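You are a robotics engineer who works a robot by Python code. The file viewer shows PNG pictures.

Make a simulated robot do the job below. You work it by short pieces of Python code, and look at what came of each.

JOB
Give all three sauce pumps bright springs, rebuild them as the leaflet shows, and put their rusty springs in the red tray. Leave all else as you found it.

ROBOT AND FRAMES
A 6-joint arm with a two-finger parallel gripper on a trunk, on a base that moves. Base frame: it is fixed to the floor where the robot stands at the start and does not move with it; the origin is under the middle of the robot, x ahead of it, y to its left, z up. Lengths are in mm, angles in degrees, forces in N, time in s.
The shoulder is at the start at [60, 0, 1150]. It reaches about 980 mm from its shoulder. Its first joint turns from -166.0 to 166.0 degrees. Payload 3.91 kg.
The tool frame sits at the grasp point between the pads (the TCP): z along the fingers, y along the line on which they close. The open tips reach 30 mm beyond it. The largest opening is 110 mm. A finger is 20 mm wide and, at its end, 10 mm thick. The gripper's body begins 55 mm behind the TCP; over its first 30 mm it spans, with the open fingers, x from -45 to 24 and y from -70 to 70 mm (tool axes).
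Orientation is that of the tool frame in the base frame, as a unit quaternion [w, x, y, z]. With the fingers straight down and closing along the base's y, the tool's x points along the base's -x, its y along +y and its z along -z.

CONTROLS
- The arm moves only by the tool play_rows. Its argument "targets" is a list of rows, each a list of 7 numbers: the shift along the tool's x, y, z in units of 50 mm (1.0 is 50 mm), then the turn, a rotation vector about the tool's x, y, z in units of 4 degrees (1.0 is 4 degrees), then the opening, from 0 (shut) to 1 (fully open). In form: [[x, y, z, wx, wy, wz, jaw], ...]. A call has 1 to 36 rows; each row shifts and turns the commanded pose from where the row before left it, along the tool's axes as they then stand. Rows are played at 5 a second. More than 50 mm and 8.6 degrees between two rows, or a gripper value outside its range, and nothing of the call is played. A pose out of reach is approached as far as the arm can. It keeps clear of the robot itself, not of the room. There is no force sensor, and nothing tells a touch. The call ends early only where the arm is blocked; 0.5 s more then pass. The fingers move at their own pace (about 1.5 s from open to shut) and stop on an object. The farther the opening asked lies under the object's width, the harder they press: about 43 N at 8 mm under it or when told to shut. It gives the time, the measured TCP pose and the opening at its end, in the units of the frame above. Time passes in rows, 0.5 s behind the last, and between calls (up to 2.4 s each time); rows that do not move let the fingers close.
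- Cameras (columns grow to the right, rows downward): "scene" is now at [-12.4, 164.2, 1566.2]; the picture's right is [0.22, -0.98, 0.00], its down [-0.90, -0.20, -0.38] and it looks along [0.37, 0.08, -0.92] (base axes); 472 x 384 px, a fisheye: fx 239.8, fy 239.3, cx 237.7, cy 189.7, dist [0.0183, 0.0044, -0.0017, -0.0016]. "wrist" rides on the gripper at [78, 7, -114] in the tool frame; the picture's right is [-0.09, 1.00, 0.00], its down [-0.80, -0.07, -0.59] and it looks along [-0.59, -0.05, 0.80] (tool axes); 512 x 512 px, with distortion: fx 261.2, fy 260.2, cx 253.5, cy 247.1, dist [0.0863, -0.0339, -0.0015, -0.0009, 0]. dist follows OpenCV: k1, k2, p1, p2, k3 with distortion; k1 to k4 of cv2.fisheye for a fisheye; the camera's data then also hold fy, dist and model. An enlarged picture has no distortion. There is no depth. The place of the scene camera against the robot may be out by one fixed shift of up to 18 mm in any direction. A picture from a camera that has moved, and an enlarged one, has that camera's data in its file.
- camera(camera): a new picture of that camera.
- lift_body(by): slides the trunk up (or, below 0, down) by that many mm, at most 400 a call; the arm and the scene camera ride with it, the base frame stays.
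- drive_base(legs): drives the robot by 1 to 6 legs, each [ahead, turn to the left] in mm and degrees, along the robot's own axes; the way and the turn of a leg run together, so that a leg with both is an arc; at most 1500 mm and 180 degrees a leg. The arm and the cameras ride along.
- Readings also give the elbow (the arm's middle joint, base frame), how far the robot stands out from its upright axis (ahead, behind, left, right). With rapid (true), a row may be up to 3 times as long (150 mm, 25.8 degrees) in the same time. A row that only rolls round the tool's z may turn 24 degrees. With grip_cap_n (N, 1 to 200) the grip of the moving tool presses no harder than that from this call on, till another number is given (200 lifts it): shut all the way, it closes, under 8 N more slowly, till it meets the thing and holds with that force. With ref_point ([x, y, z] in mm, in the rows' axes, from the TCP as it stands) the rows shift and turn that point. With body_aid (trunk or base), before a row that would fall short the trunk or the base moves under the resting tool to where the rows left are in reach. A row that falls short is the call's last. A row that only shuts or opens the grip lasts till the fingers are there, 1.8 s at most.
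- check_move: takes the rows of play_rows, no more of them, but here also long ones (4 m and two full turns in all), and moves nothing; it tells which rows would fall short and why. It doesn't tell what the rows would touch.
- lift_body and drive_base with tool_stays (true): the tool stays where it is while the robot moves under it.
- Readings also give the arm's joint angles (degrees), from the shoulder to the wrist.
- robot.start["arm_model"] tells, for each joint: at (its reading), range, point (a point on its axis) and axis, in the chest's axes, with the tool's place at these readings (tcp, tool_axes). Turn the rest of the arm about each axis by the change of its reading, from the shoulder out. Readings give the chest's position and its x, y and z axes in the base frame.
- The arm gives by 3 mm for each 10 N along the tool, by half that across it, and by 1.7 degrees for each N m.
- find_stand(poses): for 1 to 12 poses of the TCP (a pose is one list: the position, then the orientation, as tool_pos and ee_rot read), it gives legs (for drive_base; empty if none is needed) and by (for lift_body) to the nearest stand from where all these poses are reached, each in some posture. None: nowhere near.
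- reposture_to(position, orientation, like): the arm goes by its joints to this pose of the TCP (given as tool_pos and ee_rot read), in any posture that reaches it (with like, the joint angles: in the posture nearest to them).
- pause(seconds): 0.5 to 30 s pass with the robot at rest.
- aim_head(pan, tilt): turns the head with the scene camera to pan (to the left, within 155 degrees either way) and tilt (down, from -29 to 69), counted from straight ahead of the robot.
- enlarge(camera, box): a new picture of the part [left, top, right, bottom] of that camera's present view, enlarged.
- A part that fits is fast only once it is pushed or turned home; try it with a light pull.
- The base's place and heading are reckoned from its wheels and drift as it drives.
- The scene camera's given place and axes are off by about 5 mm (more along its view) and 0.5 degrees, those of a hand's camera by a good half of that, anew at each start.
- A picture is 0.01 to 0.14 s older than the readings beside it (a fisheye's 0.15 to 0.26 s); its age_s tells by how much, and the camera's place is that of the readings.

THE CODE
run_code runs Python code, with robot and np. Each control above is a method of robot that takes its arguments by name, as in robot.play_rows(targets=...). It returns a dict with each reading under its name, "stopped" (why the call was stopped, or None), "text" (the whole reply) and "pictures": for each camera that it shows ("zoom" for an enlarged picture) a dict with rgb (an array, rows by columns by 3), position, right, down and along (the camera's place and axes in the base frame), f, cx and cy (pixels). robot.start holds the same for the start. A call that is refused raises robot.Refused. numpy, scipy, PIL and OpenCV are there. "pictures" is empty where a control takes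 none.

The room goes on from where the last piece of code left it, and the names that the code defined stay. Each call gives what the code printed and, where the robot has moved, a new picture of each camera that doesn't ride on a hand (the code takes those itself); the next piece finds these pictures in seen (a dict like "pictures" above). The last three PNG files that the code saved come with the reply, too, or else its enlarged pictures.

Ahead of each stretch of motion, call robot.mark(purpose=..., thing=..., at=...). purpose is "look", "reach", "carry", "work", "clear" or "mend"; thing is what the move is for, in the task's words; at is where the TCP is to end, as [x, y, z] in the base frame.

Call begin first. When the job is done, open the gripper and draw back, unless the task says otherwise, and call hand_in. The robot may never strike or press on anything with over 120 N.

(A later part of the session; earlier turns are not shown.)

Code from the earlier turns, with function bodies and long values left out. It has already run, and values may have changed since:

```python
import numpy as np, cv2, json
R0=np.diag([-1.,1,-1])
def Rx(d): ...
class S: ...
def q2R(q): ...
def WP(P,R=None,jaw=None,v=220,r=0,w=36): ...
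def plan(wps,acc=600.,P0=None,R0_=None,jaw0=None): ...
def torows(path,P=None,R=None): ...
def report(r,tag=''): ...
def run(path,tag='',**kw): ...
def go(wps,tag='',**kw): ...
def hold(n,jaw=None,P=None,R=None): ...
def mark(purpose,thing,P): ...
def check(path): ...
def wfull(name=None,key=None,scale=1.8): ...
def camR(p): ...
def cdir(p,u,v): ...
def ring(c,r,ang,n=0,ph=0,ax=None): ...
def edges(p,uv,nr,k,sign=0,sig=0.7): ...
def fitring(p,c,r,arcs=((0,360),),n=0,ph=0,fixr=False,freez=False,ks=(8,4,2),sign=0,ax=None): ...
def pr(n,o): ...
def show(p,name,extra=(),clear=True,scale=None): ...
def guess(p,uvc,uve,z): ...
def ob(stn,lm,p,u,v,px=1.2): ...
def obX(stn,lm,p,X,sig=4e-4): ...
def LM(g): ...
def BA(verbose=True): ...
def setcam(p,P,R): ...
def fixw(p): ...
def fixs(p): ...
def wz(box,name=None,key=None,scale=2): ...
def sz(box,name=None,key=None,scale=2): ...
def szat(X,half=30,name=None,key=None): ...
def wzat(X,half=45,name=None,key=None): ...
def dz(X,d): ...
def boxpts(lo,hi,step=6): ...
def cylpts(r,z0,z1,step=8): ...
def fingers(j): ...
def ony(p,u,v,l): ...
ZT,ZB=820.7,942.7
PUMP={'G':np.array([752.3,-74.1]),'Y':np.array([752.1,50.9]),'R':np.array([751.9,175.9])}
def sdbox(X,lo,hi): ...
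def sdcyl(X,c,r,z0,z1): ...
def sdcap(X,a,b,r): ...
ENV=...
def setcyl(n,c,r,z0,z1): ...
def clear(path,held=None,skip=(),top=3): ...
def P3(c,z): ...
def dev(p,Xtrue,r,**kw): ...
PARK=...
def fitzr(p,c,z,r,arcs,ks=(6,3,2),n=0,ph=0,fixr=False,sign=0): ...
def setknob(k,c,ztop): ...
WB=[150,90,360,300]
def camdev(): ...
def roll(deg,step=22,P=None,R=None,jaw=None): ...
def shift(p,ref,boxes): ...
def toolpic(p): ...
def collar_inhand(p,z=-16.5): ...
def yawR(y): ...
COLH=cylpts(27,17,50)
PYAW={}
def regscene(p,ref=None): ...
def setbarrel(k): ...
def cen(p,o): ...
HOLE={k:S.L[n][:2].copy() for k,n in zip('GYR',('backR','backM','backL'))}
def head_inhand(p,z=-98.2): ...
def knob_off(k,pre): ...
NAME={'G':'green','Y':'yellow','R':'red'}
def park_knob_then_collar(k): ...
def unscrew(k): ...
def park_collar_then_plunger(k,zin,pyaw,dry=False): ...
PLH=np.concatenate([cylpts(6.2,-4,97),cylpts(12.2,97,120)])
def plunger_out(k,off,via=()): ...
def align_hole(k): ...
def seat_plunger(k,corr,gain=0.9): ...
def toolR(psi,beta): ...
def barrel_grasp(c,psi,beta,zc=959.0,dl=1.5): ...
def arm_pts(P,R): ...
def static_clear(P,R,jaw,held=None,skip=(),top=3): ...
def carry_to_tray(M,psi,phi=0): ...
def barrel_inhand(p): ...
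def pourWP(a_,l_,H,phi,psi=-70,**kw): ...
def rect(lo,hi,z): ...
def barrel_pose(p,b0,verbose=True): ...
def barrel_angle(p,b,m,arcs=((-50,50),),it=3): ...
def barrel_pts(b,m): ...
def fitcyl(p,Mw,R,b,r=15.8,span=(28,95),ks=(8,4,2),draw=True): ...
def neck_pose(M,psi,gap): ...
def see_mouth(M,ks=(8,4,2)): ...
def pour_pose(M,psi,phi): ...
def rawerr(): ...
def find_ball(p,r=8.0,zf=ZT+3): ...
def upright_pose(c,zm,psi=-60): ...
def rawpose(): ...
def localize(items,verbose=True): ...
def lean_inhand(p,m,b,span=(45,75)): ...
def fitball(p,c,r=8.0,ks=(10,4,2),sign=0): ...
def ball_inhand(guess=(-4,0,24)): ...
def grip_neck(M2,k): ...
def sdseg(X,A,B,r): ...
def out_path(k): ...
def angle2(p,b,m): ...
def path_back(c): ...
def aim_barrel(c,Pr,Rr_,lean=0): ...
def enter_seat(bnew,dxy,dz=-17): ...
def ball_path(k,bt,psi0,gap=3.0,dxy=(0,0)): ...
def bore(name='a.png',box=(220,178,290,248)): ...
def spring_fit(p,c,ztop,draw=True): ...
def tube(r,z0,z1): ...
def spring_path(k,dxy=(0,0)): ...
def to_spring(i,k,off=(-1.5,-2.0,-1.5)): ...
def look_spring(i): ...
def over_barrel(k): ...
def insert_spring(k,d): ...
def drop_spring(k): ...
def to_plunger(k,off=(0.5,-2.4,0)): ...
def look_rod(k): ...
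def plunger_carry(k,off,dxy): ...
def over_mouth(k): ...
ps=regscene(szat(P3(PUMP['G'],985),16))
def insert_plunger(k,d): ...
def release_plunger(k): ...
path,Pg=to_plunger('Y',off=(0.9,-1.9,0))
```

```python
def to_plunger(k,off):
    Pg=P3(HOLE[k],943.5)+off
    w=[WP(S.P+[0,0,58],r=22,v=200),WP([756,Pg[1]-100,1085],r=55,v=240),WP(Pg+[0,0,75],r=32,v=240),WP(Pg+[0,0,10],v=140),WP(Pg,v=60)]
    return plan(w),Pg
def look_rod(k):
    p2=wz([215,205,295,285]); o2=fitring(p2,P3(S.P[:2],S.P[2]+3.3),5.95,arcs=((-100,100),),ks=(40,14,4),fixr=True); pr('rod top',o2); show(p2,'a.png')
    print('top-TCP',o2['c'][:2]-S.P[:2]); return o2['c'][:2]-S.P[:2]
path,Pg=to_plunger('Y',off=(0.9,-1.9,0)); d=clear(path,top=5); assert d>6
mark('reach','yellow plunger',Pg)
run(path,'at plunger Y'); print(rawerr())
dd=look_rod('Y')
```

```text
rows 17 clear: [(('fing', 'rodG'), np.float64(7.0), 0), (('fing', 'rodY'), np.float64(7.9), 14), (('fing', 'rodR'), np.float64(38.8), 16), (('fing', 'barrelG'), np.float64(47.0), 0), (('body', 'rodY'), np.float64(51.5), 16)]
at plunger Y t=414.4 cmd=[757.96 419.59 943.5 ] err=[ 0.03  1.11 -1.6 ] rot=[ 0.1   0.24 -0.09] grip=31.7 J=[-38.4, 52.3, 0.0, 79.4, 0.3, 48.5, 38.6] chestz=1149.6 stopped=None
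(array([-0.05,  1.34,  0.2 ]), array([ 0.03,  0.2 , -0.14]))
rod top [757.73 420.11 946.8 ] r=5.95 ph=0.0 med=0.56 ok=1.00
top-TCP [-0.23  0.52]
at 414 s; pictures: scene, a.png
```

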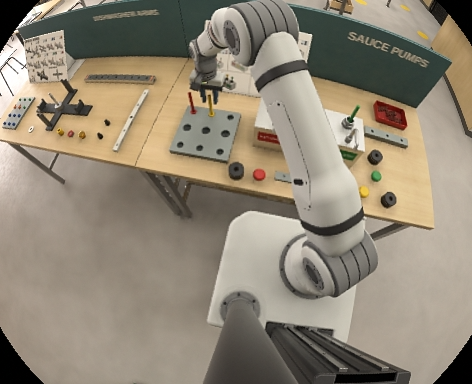

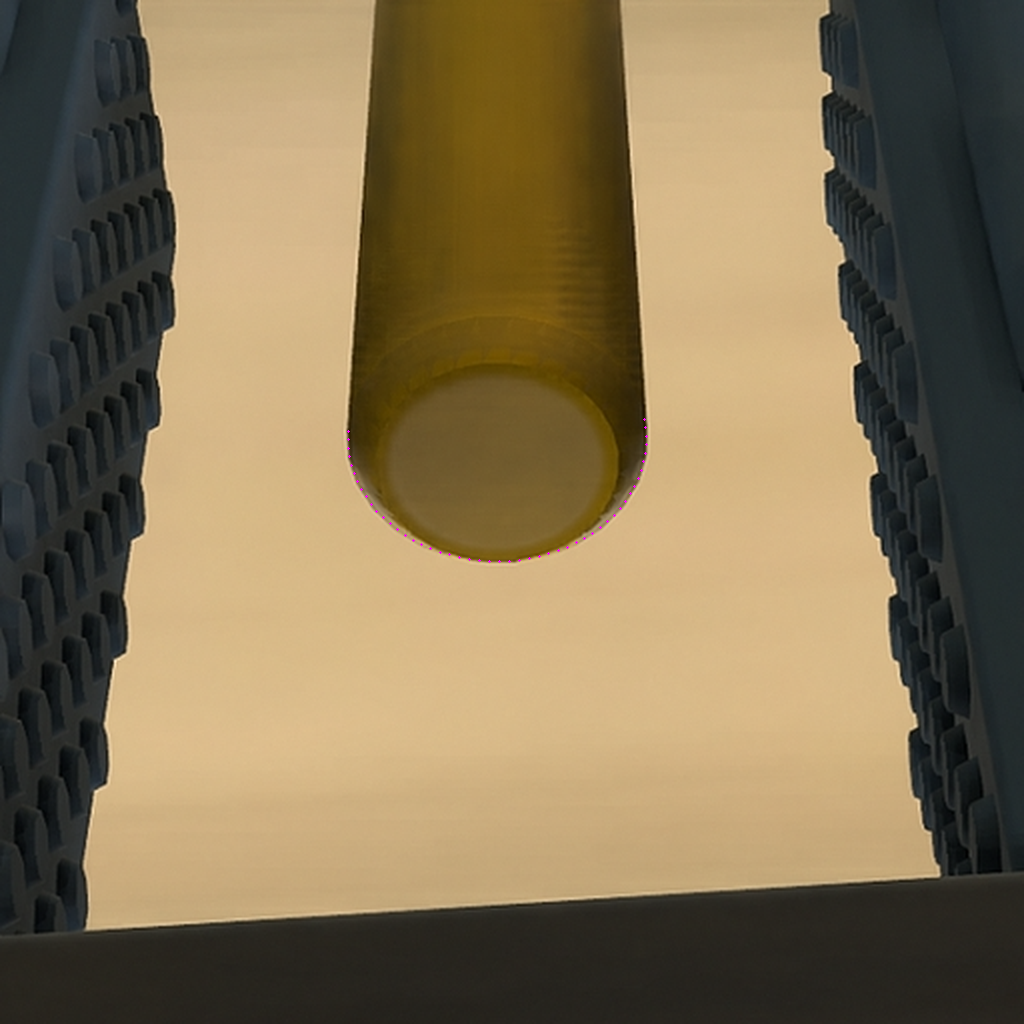

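```python
def plunger_carry(k,off,dxy):
    P1=S.P+[off[0],off[1],0]; c=np.array(PUMP[k])+dxy; ENV.pop('rod'+k)
    run([(P1,R0,0)],'grip plunger'); assert 9<S.last['grip_width']<14
    w=[WP(P1+[0,0,24],v=70),WP(P3(P1,1020),v=220,r=45),WP([755,275,1118],v=240,r=45),WP(P3(c,1118),v=240,r=14),WP(P3(c,1098),v=45)]
    path=plan(w); cl=[static_clear(P,R,12,held=PLH,top=1)[0][0] for P,R,j in path]; print(cl); check(path)
    return path,min(c_[0] for c_ in cl[2:-1])
def over_mouth(k):
    p=wz([200,95,310,205]); q=toolpic(p)
    im=p['rgb'].astype(float); sat=(im.max(2)-im.min(2)); q['rgb']=np.dstack([np.clip(sat*2.5,0,255).astype(np.uint8)]*3)
    oh=fitring(q,[0,0,-98.2],12.19,arcs=((40,100),(260,320)),fixr=True,ks=(14,6,2),sign=-1); pr('head top',oh)
    ob_=fitring(q,[oh['c'][0]+.7,oh['c'][1],-118.0],12.19,arcs=((115,245),),fixr=True,ks=(8,4,2),sign=-1); pr('head bottom',ob_)
    p['draw']=q['draw']
    o=fitring(p,P3(S.P[:2],957.5),20.5,arcs=((100,260),),ks=(18,6,2),fixr=True); pr('flange',o)
    show(p,'a.png'); print('flange-TCP',o['c'][:2]-S.P[:2]); return o['c'][:2]-S.P[:2],oh['c'][:2],ob_['c'][:2]
path,d=plunger_carry('Y',(0,0.5),(0.8,-2.6)); assert d>10
mark('carry','yellow plunger',P3(PUMP['Y'],1040))
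run(path,'plunger over Y'); print(rawerr())
dd=over_mouth('Y')
```

```text
grip plunger t=415.1 cmd=[757.96 420.09 943.5 ] err=[ 0.78  0.32 -1.5 ] rot=[-0.02  0.23 -0.09] grip=10.6 J=[-38.5, 52.4, 0.0, 79.1, 0.3, 48.7, 38.6] chestz=1149.6 stopped=None
[(-5.5, 'held', 'plate'), (8.7, 'held', 'plate'), (37.3, 'held', 'plate'), (71.5, 'held', 'plate'), (98.8, 'held', 'plate'), (71.9, 'held', 'box'), (53.9, 'held', 'box'), (41.1, 'held', 'barrelR'), (25.3, 'held', 'barrelR'), (26.0, 'held', 'barrelR'), (30.2, 'held', 'barrelY'), (25.1, 'held', 'barrelY'), (20.1, 'held', 'barrelY'), (13.3, 'held', 'barrelY'), (5.3, 'held', 'barrelY')]
15 every row is in reach
plunger over Y t=418.5 cmd=[ 752.9   48.3 1098. ] err=[-0.19  2.8  -0.9 ] rot=[-0.02  0.23 -0.09] grip=10.6 J=[-3.3, 22.0, 0.0, 107.1, 0.1, 51.2, 3.6] chestz=1149.6 stopped=None
(array([-0.72,  2.76,  1.8 ]), array([ 0.07,  0.17, -0.16]))
head top [ -1.07   0.03 -98.2 ] r=12.19 ph=0.0 med=0.22 ok=1.00
head bottom [  -0.36   -0.04 -118.  ] r=12.19 ph=0.0 med=0.22 ok=1.00
flange [753.71  48.48 957.5 ] r=20.50 ph=0.0 med=0.23 ok=0.96
flange-TCP [0.81 0.18]
at 419 s; pictures: scene, a.png
```

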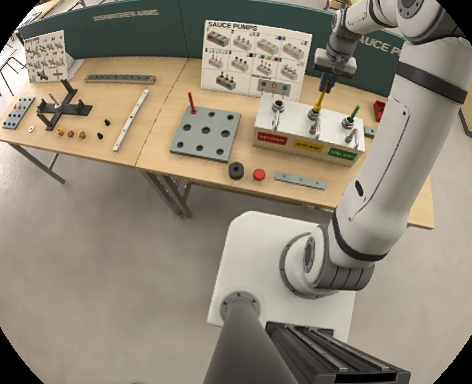

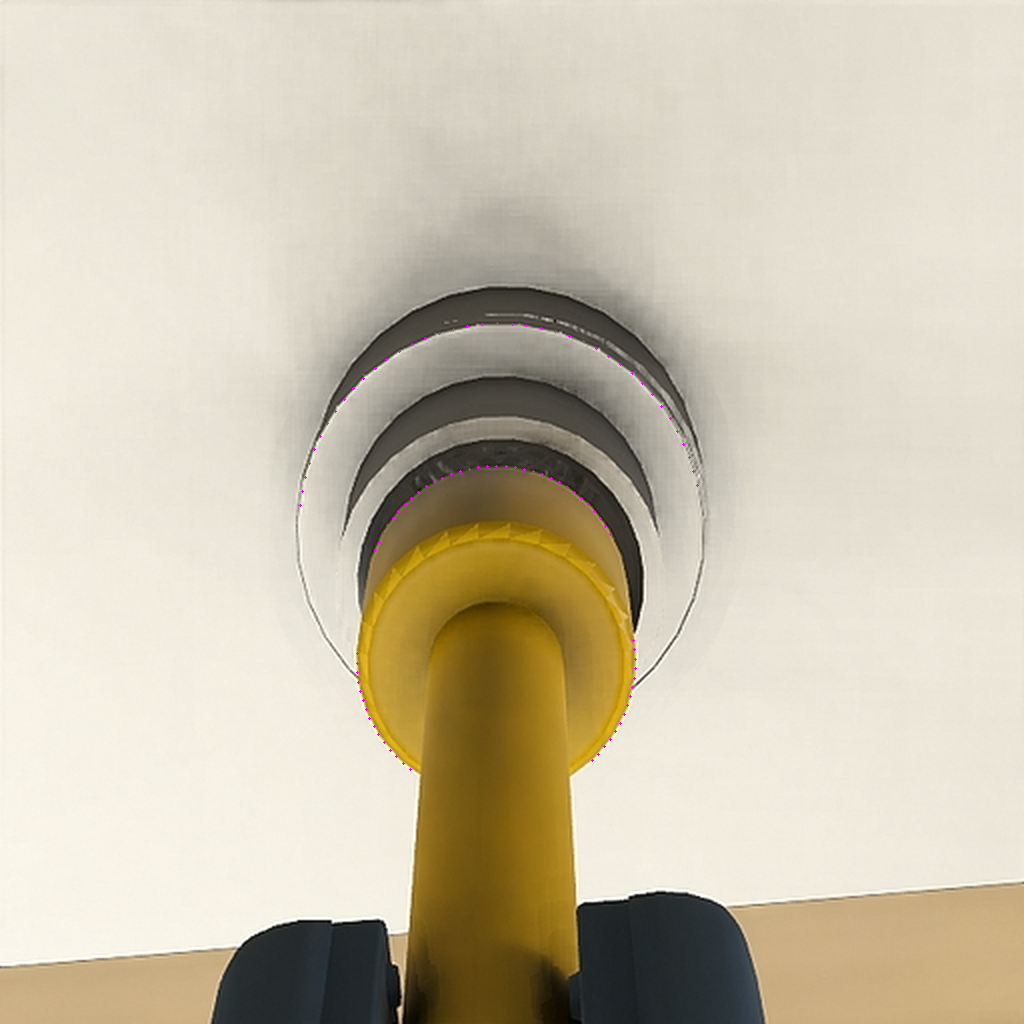

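```python
insert_plunger('Y',(1.1,0.2))
assert abs(S.Pm[2]-S.P[2])<2.5
release_plunger('Y')
```

```text
enter t=419.4 cmd=[ 754.    48.5 1085. ] err=[ 1.09  1.67 -1.3 ] rot=[-0.02  0.23 -0.2 ] grip=10.6 J=[-3.4, 23.3, 0.0, 107.5, 0.1, 49.5, 3.6] chestz=1149.6 stopped=None
(array([1.86, 1.73, 0.3 ]), array([ 0.05,  0.42, -0.23]))
plunger in Y t=420.6 cmd=[ 754.    48.5 1040.2] err=[ 0.43  3.28 -0.3 ] rot=[-0.02  0.23 -0.09] grip=10.6 J=[-3.4, 27.1, 0.0, 109.8, 0.1, 43.3, 3.6] chestz=1149.7 stopped=None
(array([-0.28,  3.01,  0.9 ]), array([ 0.08,  0.12, -0.07]))
release t=421.4 cmd=[ 754.    48.5 1040.2] err=[ 0.33  3.27 -0.5 ] rot=[ 0.1   0.12 -0.2 ] grip=32.0 J=[-3.4, 27.1, 0.0, 109.8, 0.1, 43.1, 3.6] chestz=1149.6 stopped=None
rod top [ 754.21   48.47 1043.5 ] r=5.95 ph=0.0 med=0.50 ok=1.00
top-TCP [ 0.21 -0.03]
at 421 s; pictures: scene, b.png, a.png
```

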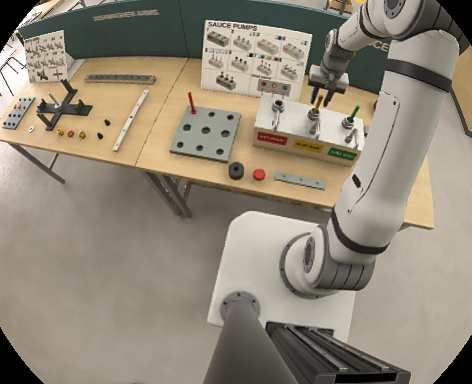

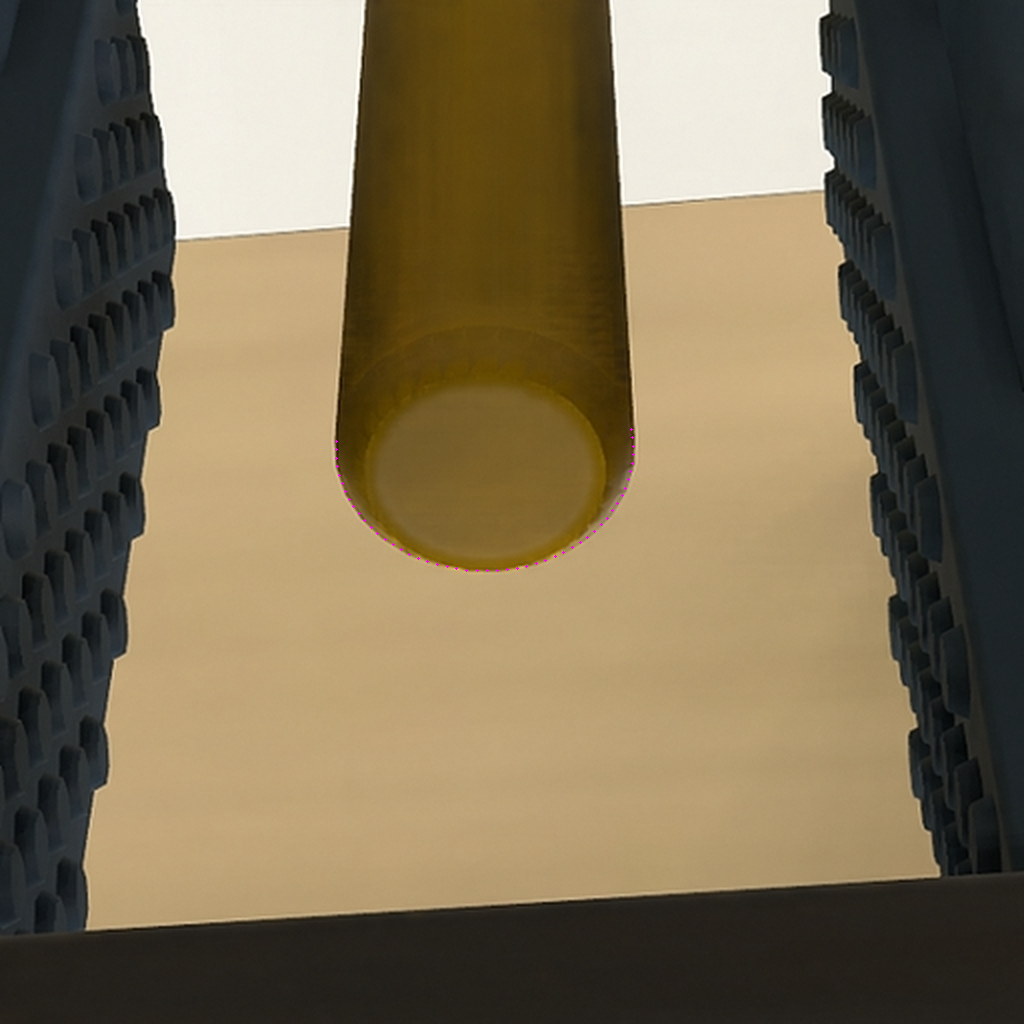

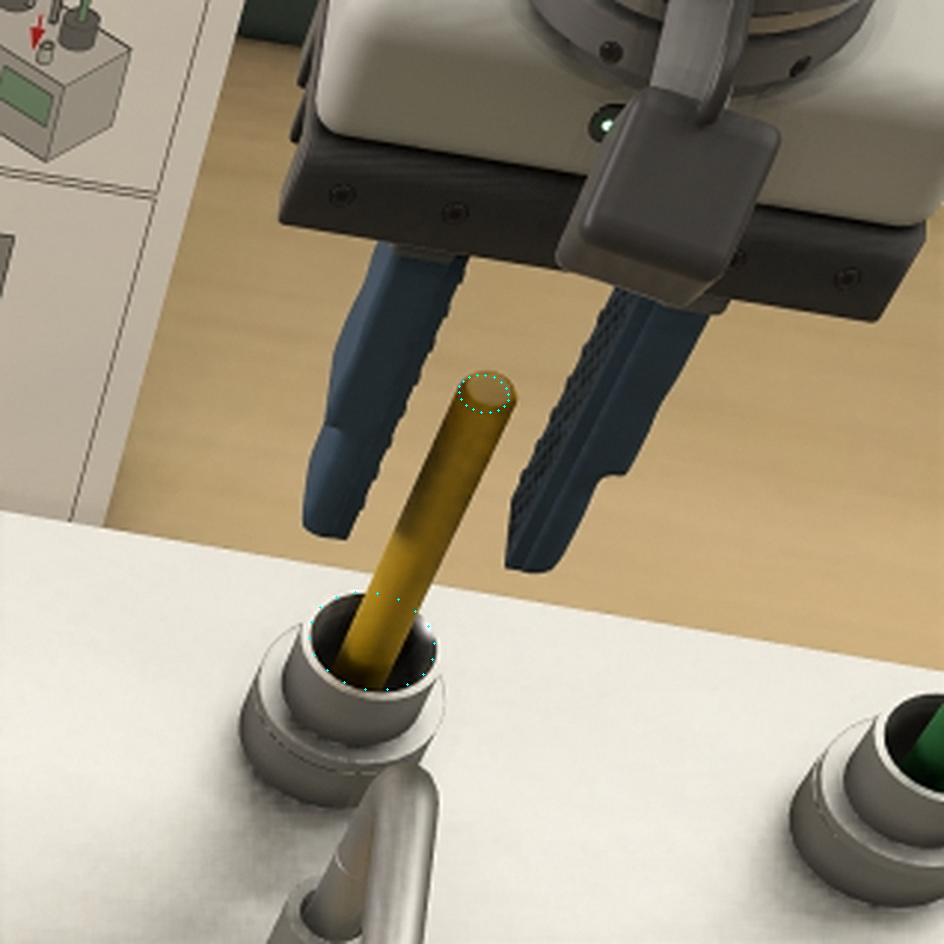

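```python
path,Pg=to_plunger('R',off=(0.9,-1.6,0)); d=clear(path,top=5); assert d>6
mark('reach','red plunger',Pg)
run(path,'at plunger R'); print(rawerr())
dd=look_rod('R')
```

```text
rows 16 clear: [(('fing', 'rodY'), np.float64(7.4), 0), (('fing', 'rodR'), np.float64(8.2), 13), (('fing', 'barrelY'), np.float64(46.9), 0), (('body', 'rodR'), np.float64(51.5), 15), (('fing', 'spoutY'), np.float64(56.5), 0)]
at plunger R t=425.1 cmd=[757.83 494.91 943.5 ] err=[-0.41  1.88  1.6 ] rot=[-0.01  0.11 -0.2 ] grip=32.0 J=[-43.5, 59.0, 0.0, 64.7, 0.1, 56.3, 43.8] chestz=1149.6 stopped=None
(array([0.69, 3.01, 3.5 ]), array([-0.  ,  0.07, -0.14]))
rod top [756.43 493.26 946.8 ] r=5.95 ph=0.0 med=0.57 ok=1.00
top-TCP [-1.4  -1.65]
at 425 s; pictures: scene, a.png
```

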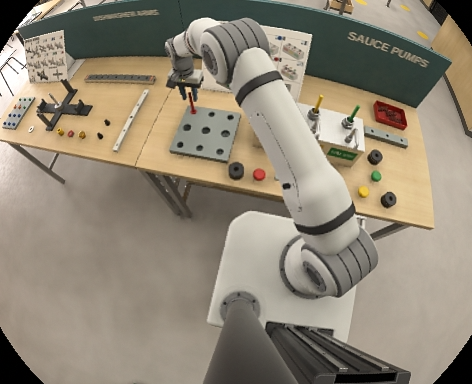

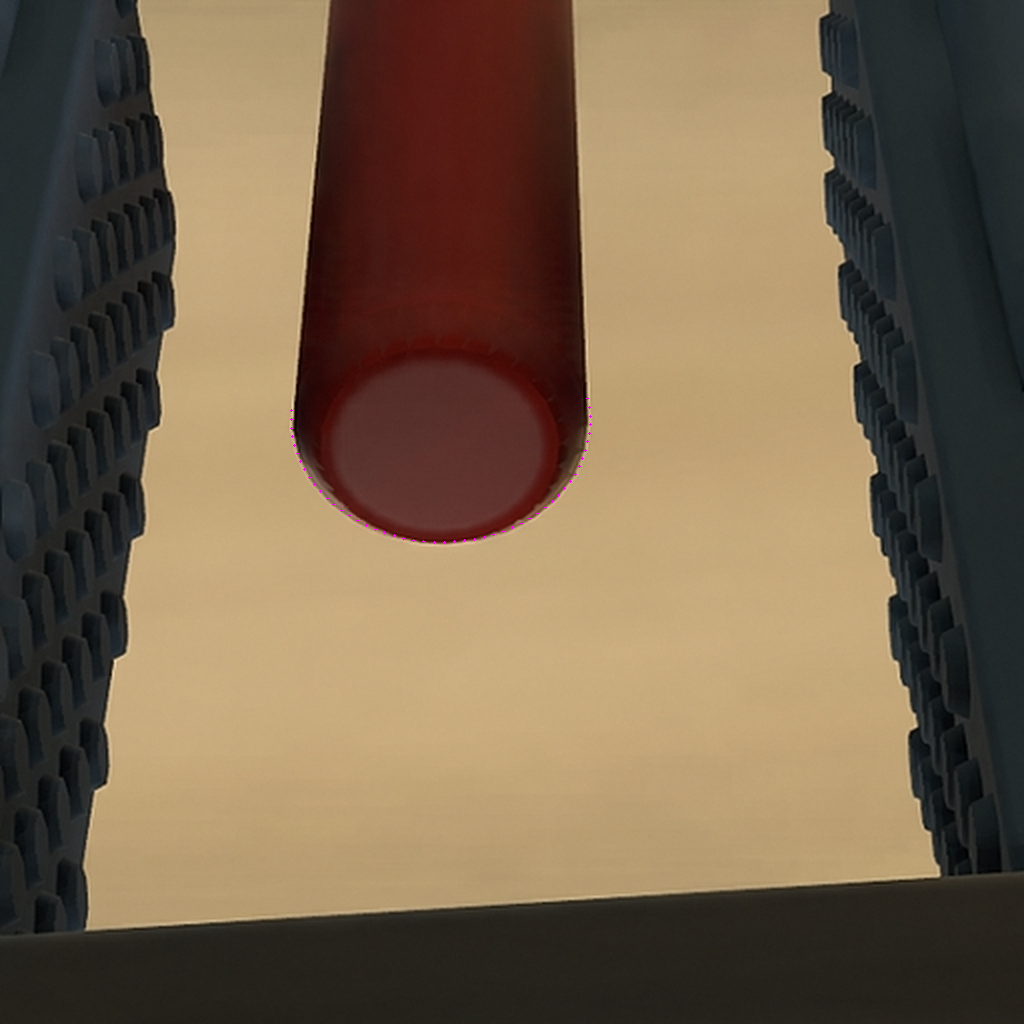

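```python
P1=S.P+[0.2,-1.8,-2.6]; run([(P1,R0,26)],'centre'); look_rod('R')
path,d=plunger_carry('R',(0,0),(1.2,-2.2)); assert d>10
mark('carry','red plunger',P3(PUMP['R'],1040))
run(path,'plunger over R'); print(rawerr())
dd=over_mouth('R')
```

```text
centre t=425.8 cmd=[758.03 493.11 940.9 ] err=[ 0.63  1.65 -0.  ] rot=[ 0.1   0.12 -0.2 ] grip=25.8 J=[-43.4, 59.0, 0.0, 65.3, 0.1, 55.7, 43.6] chestz=1149.6 stopped=None
rod top [759.06 493.74 944.2 ] r=5.95 ph=0.0 med=0.57 ok=1.00
top-TCP [1.03 0.63]
grip plunger t=426.6 cmd=[758.03 493.11 940.9 ] err=[ 0.81  1.78 -0.3 ] rot=[ 0.1   0.12 -0.2 ] grip=10.8 J=[-43.4, 59.0, 0.0, 65.2, 0.1, 55.8, 43.6] chestz=1149.6 stopped=None
[(-8.4, 'held', 'plate'), (5.5, 'held', 'plate'), (32.7, 'held', 'plate'), (64.0, 'held', 'plate'), (85.0, 'held', 'plate'), (103.9, 'held', 'plate'), (98.1, 'held', 'box'), (67.2, 'held', 'box'), (53.6, 'held', 'box'), (28.8, 'held', 'barrelR'), (25.0, 'held', 'barrelR'), (19.9, 'held', 'barrelR'), (13.1, 'held', 'barrelR'), (5.3, 'held', 'barrelR')]
14 every row is in reach
plunger over R t=429.8 cmd=[ 753.1  173.7 1098. ] err=[ 2.11  0.18 -1.4 ] rot=[-0.02  0.23 -0.09] grip=10.8 J=[-17.1, 24.9, 0.0, 102.4, 0.1, 52.8, 17.4] chestz=1149.6 stopped=None
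(array([1.5 , 1.85, 1.  ]), array([-0.04,  0.18, -0.22]))
head top [ -0.42   0.19 -98.2 ] r=12.19 ph=0.0 med=0.25 ok=1.00
head bottom [   0.17    0.13 -118.  ] r=12.19 ph=0.0 med=0.25 ok=1.00
flange [750.7 175.1 957.5] r=20.50 ph=0.0 med=0.31 ok=0.95
flange-TCP [-2.4  1.4]
at 430 s; pictures: scene, a.png
```

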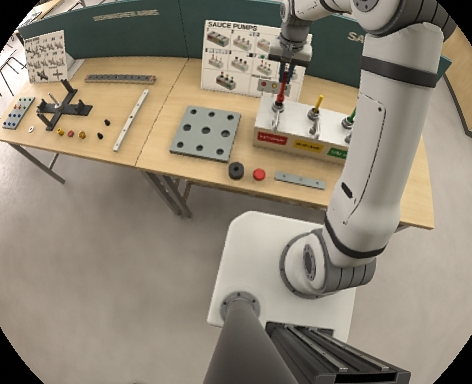

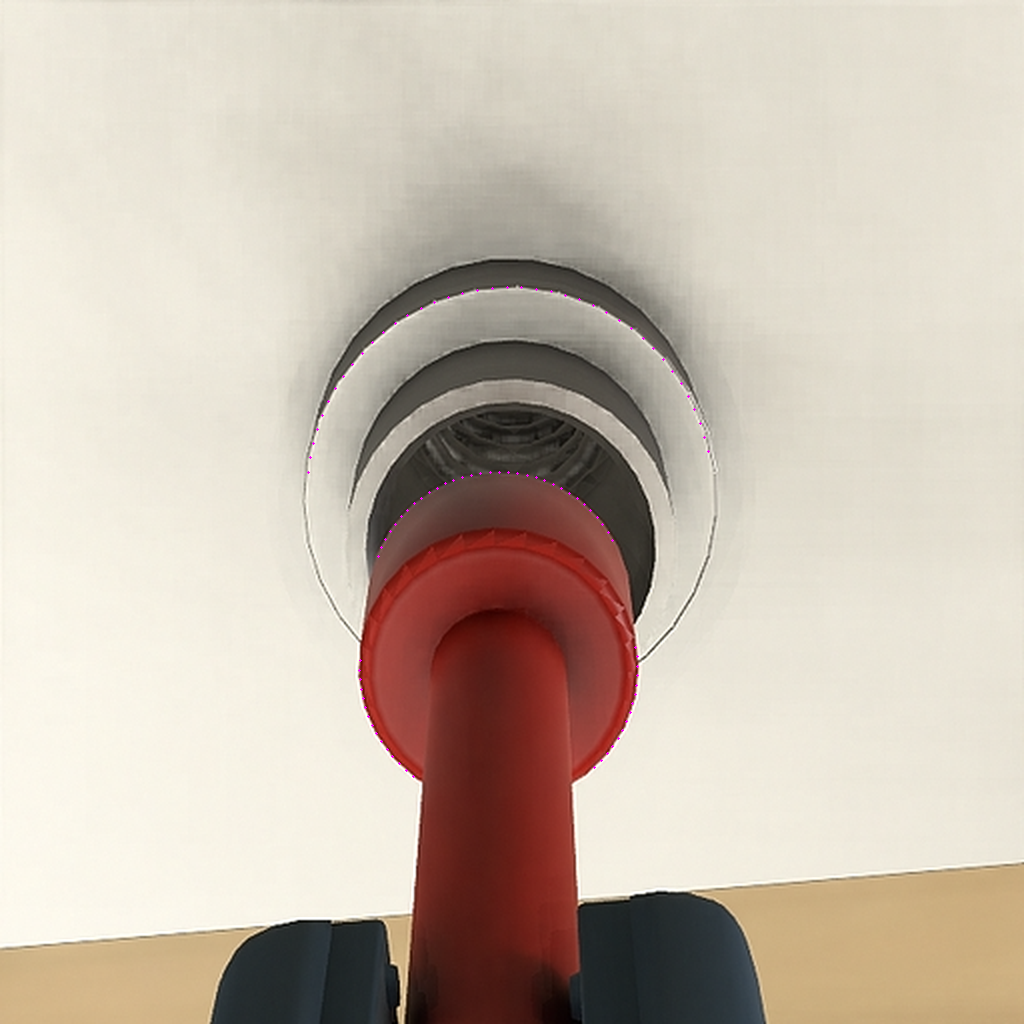

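```python
go([WP(S.P+[-2.2,1.2,-3.5],v=20)],'align'); print(rawerr())
dd=over_mouth('R')
```

```text
align t=430.6 cmd=[ 750.9  174.9 1094.5] err=[ 0.51  1.81 -0.1 ] rot=[ 0.1   0.12 -0.2 ] grip=10.8 J=[-17.4, 24.8, 0.0, 103.3, 0.1, 51.9, 17.7] chestz=1149.6 stopped=None
(array([ 0.21,  1.6 , -0.9 ]), array([ 0.02,  0.07, -0.26]))
head top [ -0.45   0.16 -98.2 ] r=12.19 ph=0.0 med=0.24 ok=1.00
head bottom [   0.19    0.12 -118.  ] r=12.19 ph=0.0 med=0.25 ok=1.00
flange [752.21 174.73 957.5 ] r=20.50 ph=0.0 med=0.27 ok=0.94
flange-TCP [ 1.31 -0.17]
at 431 s; pictures: scene, a.png
```

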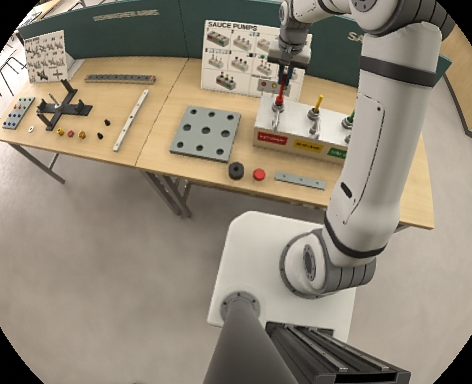

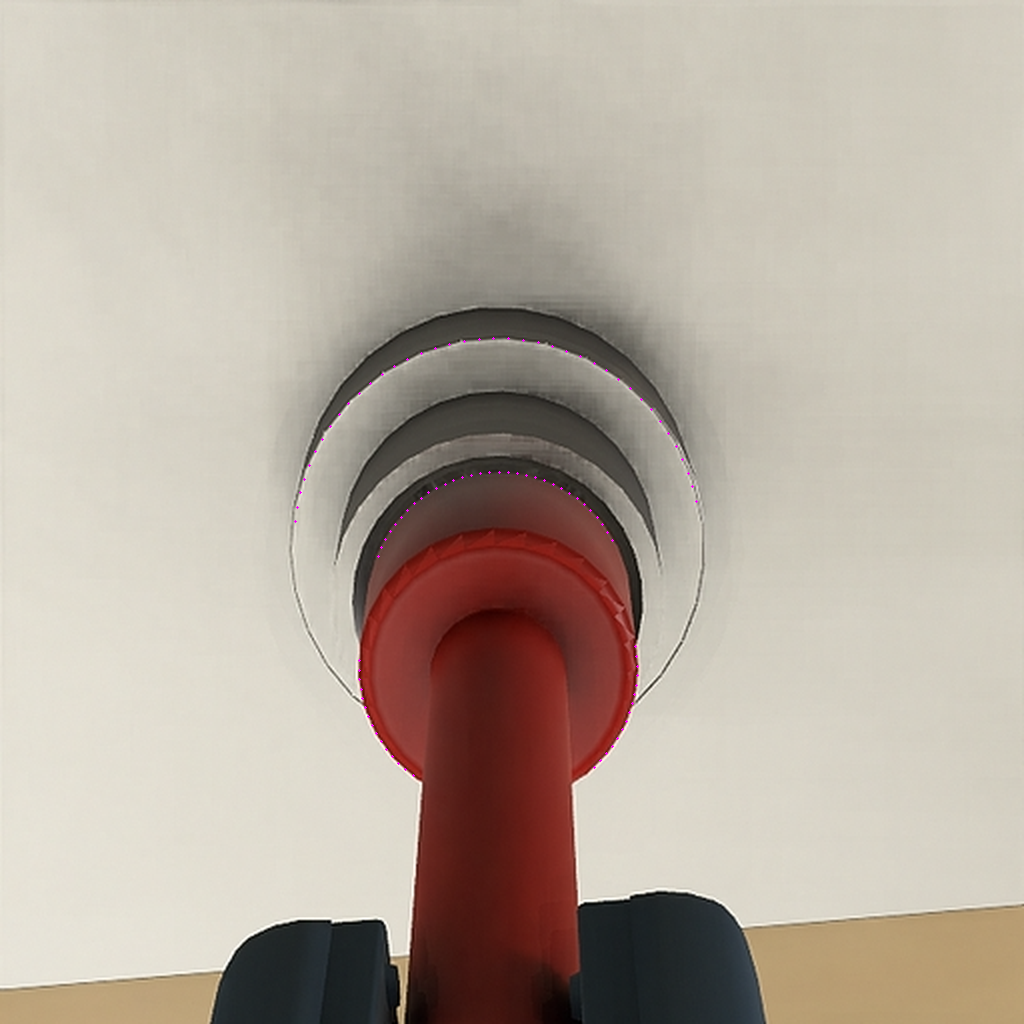

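```python
P=S.P+[0.6,-0.2,0]
go([WP(P+[0,0,-1.5],v=20,r=1),WP(P3(P,1083),v=28)],'enter'); e=rawerr(); print(e); assert (e[0][2]+S.Pm[2]-S.P[2])/2<3
go([WP(P3(P,1046),v=80),WP(P3(P,1038.6),v=30)],'plunger in R'); print(rawerr())
release_plunger('R')
print(PARK,PYAW)
```

```text
enter t=431.5 cmd=[ 751.5  174.7 1083. ] err=[ 0.27  1.66 -0.8 ] rot=[-0.1  -0.12 -0.2 ] grip=10.8 J=[-17.4, 25.6, 0.0, 103.8, 0.0, 50.4, 17.7] chestz=1149.6 stopped=None
(array([0.43, 2.34, 1.3 ]), array([-0.03, -0.09, -0.25]))
plunger in R t=432.6 cmd=[ 751.5  174.7 1038.6] err=[0.53 3.22 0.1 ] rot=[ 0.03 -0.34 -0.2 ] grip=10.8 J=[-17.5, 29.3, 0.0, 106.0, -0.2, 44.4, 18.0] chestz=1149.6 stopped=None
(array([-1.84,  2.58,  0.3 ]), array([-0.12, -0.28, -0.24]))
release t=433.4 cmd=[ 751.5  174.7 1038.6] err=[ 0.64  1.92 -1.6 ] rot=[ 0.2   0.36 -0.09] grip=31.9 J=[-17.3, 29.5, 0.0, 105.8, 0.6, 44.9, 17.2] chestz=1149.6 stopped=None
rod top [ 752.89  174.95 1043.5 ] r=5.95 ph=0.0 med=0.39 ok=0.97
top-TCP [1.39 0.25]
{'knobG': (640, -240), 'collarG': (725, -240), 'knobY': (560, -185), 'collarY': (555, -295), 'knobR': (540, 195), 'collarR': (540, 275)} {'G': 56.25, 'R': 45, 'Y': 45}
at 433 s; pictures: scene, b.png, a.png
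```

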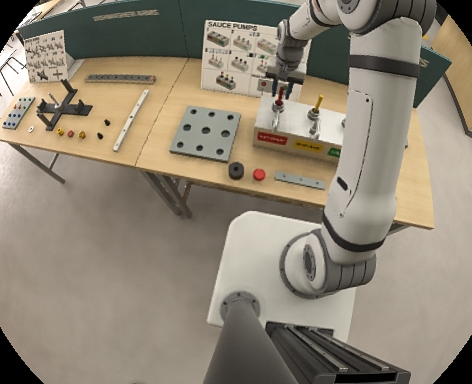

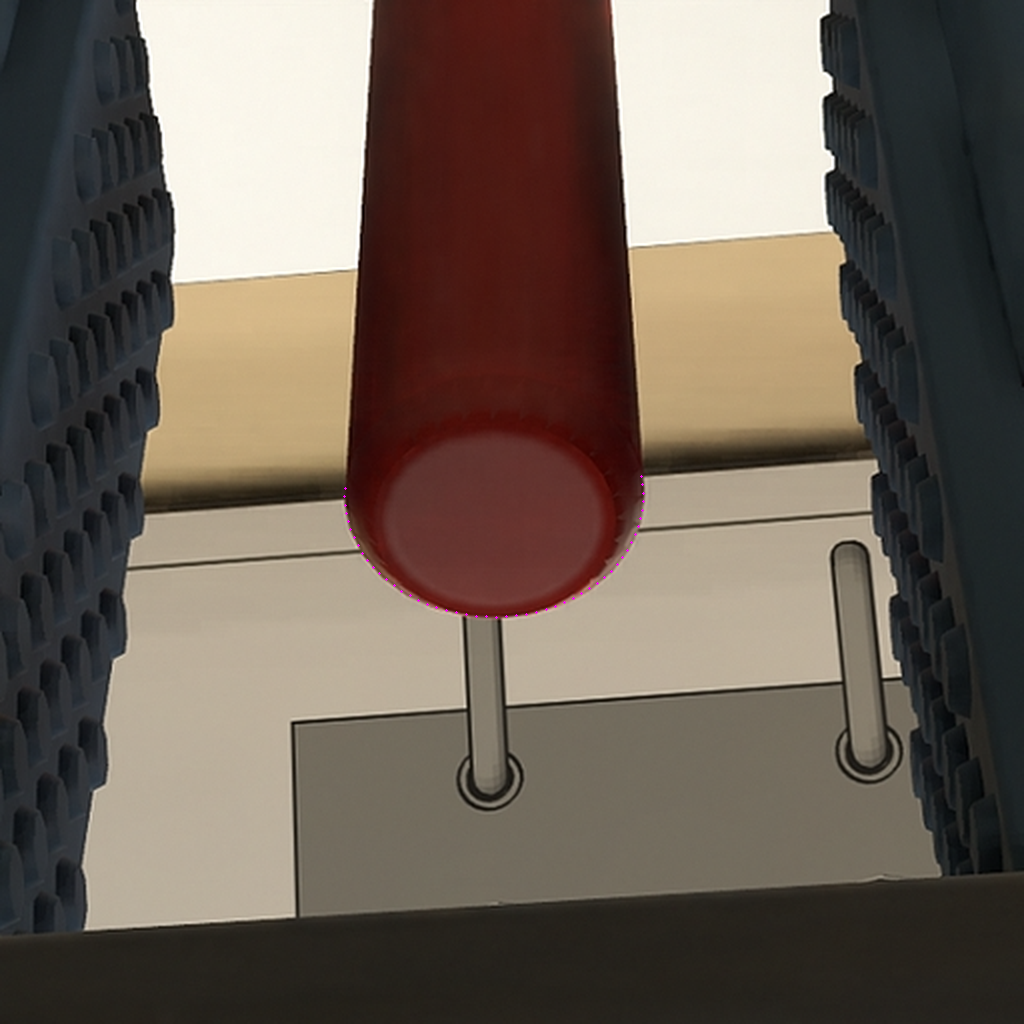

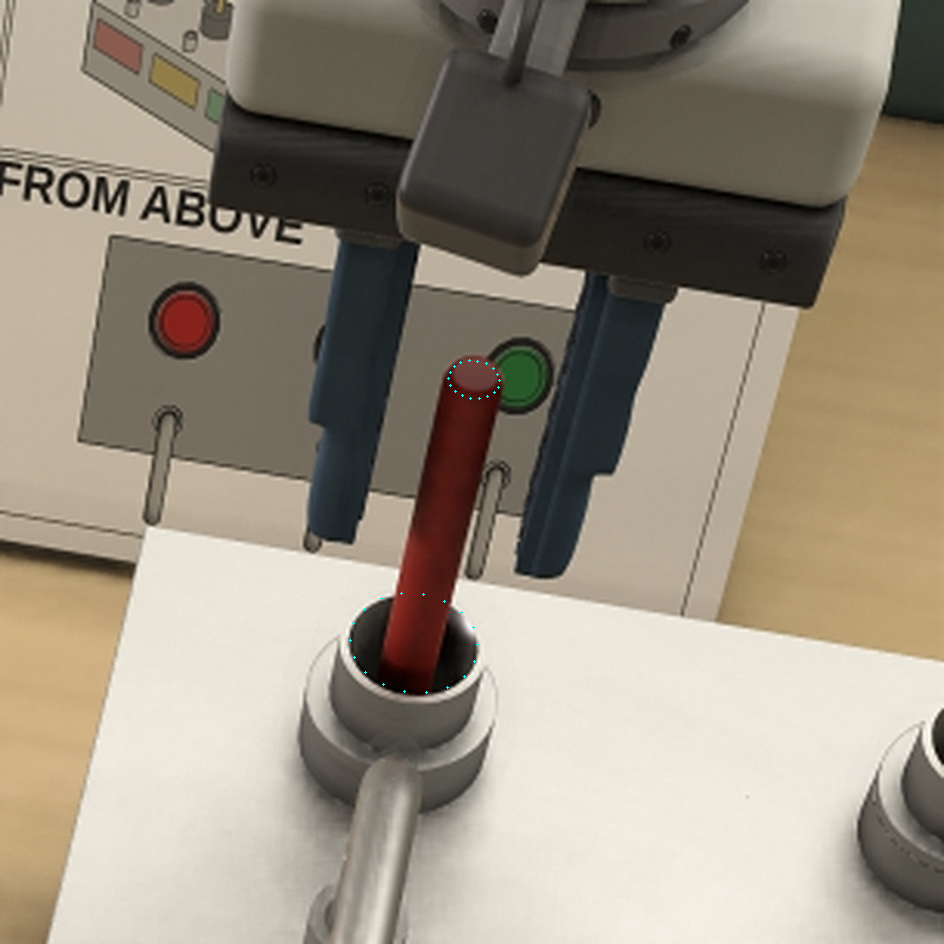

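```python
def collar_on_table(k):
    ps=regscene(szat(P3(PARK['collar'+k],845),18))
    c=np.array(PARK['collar'+k],float); d=c-ps['position'][:2]; th=np.degrees(np.arctan2(d[1],d[0]))
    o=fitring(ps,P3(c,853.4),26.81,arcs=((th-85,th+85),),n=16,ph=PYAW[k]+11.25,fixr=True,ks=(24,8,3)); pr('collar '+k,o); print('flats at',(o['ph']-11.25)%22.5,'reg',ps['reg'])
    show(ps,'a.png'); return o
o=collar_on_table('R'); CR_=o['c'][:2]
def to_collar(k,c,yaw,via,off=(0,-1.8,0)):
    Pg=P3(c,870.5)+off
    w=[WP(S.P+[0,0,via[0]],r=20,v=200)]+via[1]+[WP(Pg+[0,0,60],yawR(yaw),r=30,v=240,jaw=70,w=40),WP(Pg+[0,0,10],v=130),WP(Pg,v=60)]
    return plan(w),Pg
path,Pg=to_collar('R',CR_,45,(56,[WP([660,275,1060],yawR(20),r=60,v=240,w=40,jaw=70)]))
clear(path,top=6); check(path); print([static_clear(P,R,j,top=1) for P,R,j in path[::2]])
```

```text
collar R [537.21 273.61 853.4 ] r=26.81 ph=53.2 med=0.21 ok=1.00
flats at 19.432576477393667 reg (array([0.25, 2.45]), 1)
rows 12 clear: [(('fing', 'collarR'), np.float64(7.8), 10), (('fing', 'rodR'), np.float64(8.7), 0), (('fing', 'table'), np.float64(19.8), 11), (('fing', 'knobR'), np.float64(22.8), 11), (('fing', 'spoutR'), np.float64(24.4), 3), (('fing', 'box'), np.float64(35.4), 6)]
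12 every row is in reach
[([(8.7, 'fing', 'rodR')], 529, 53), ([(14.7, 'fing', 'rodR')], 517, 55), ([(36.5, 'fing', 'spoutR')], 480, 48), ([(35.4, 'fing', 'box')], 421, 36), ([(43.5, 'fing', 'collarR')], 379, 23), ([(7.8, 'fing', 'collarR')], 381, 16)]
at 433 s; pictures: scene, a.png
```

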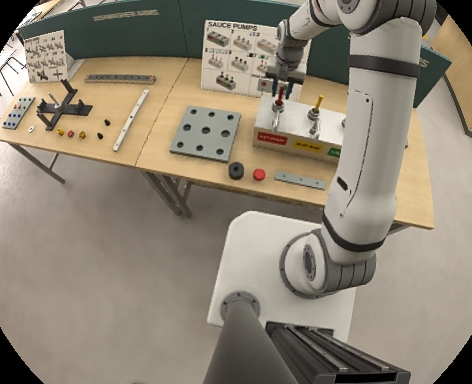

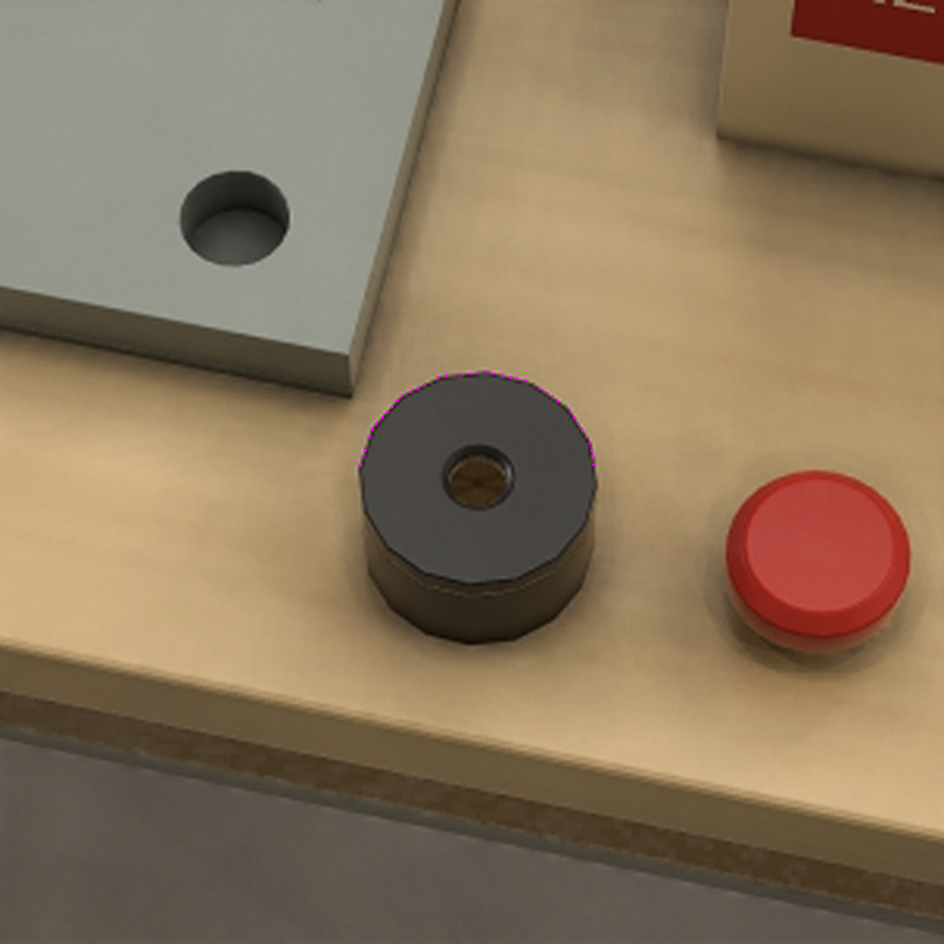

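```python
setcyl('collarR',CR_,26.8,ZT,853.4)
path,Pg=to_collar('R',CR_,42.5,(58,[WP([660,280,1062],yawR(19),r=60,v=240,w=40,jaw=70)]),off=(0,-1.5,0))
d=clear(path,top=4); assert d>5
mark('reach','collar of the ketchup pump',Pg)
run(path,'at collar R'); print(rawerr())
def look_collar(z=-17):
    p=wz(WB); q,o=collar_inhand(p,z); show(q,'a.png'); return o
o=look_collar()
```

```text
rows 13 clear: [(('fing', 'collarR'), np.float64(7.1), 11), (('fing', 'rodR'), np.float64(8.7), 0), (('fing', 'table'), np.float64(19.8), 12), (('fing', 'knobR'), np.float64(21.3), 12)]
at collar R t=436.4 cmd=[537.21 272.11 870.5 ] err=[ 0.12  1.11 -0.9 ] rot=[ 0.    0.26 -0.31] grip=69.5 J=[-42.2, 39.4, 0.0, 131.8, 0.9, 8.9, -0.8] chestz=1149.6 stopped=None
(array([-1.95,  2.7 , -0.9 ]), array([-0.  ,  0.23, -0.25]))
collar in hand [  0.11  -1.5  -17.5 ] r=26.81 ph=11.4 med=0.15 ok=0.79
at 436 s; pictures: scene, a.png
```

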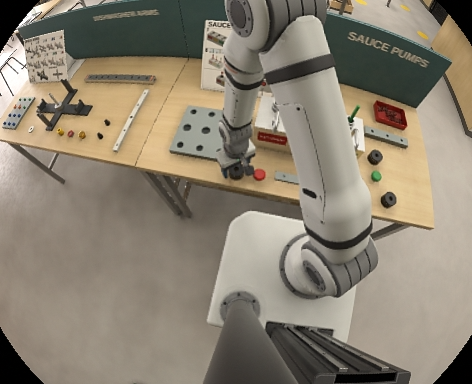

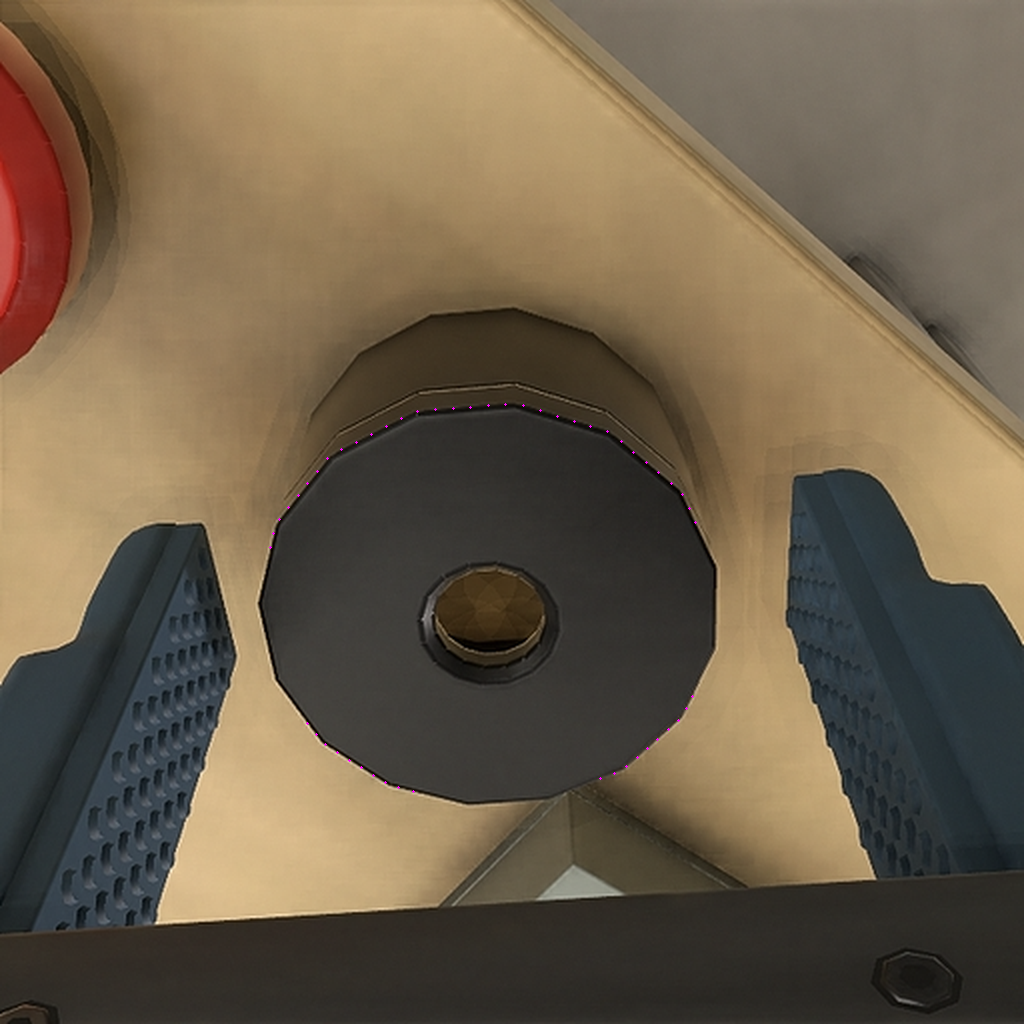

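```python
def grip_collar(k,o):
    P1=S.P+S.R@R0.T@np.array([o['c'][0],o['c'][1],0])*0.8
    run([(P1,S.R,0)],'grip collar'); assert 49<S.last['grip_width']<54
    o=look_collar(); ENV.pop('collar'+k); return o
oc=grip_collar('R',o)
def collar_path(k,yaw0,yaw1,via,dxy=(0.3,-1.5)):
    c=np.array(PUMP[k])+dxy; n=len(via)
    w=[WP(S.P+[0,0,60],v=160,r=35)]
    for f,P in via: w.append(WP(P,yawR(yaw0+f*(yaw1-yaw0)),r=60,v=240,w=40))
    w+=[WP(P3(c,1122),yawR(yaw1),r=12,v=240,w=40),WP(P3(c,1101),v=50)]
    path=plan(w); cl=[static_clear(P,R,52,held=COLH,top=1)[0][0] for P,R,j in path]; print(cl); check(path); return path
YAWC=42.5+90
path=collar_path('R',42.5,YAWC,[(0.5,[640,275,1110])])
```

```text
grip collar t=437.5 cmd=[538.08 271.29 870.5 ] err=[-0.64  1.25  0.1 ] rot=[ 0.    0.26 -0.31] grip=53.1 J=[-41.9, 39.2, 0.0, 131.8, 0.9, 9.1, -1.0] chestz=1149.6 stopped=None
collar in hand [ -0.25  -0.04 -18.11] r=26.81 ph=11.3 med=0.14 ok=0.84
[(18.5, 'held', 'table'), (34.0, 'held', 'plate'), (41.7, 'body', 'spoutR'), (41.1, 'body', 'spoutR'), (56.8, 'held', 'box'), (61.4, 'held', 'box'), (64.4, 'held', 'spoutR'), (66.4, 'held', 'spoutR'), (64.5, 'held', 'spoutR'), (55.6, 'held', 'spoutR'), (47.4, 'held', 'spoutR'), (32.2, 'held', 'rodR'), (26.1, 'held', 'rodR'), (27.9, 'held', 'rodR'), (24.7, 'held', 'rodR'), (17.1, 'held', 'rodR'), (9.5, 'held', 'rodR')]
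17 every row is in reach
at 438 s; pictures: scene, a.png
```

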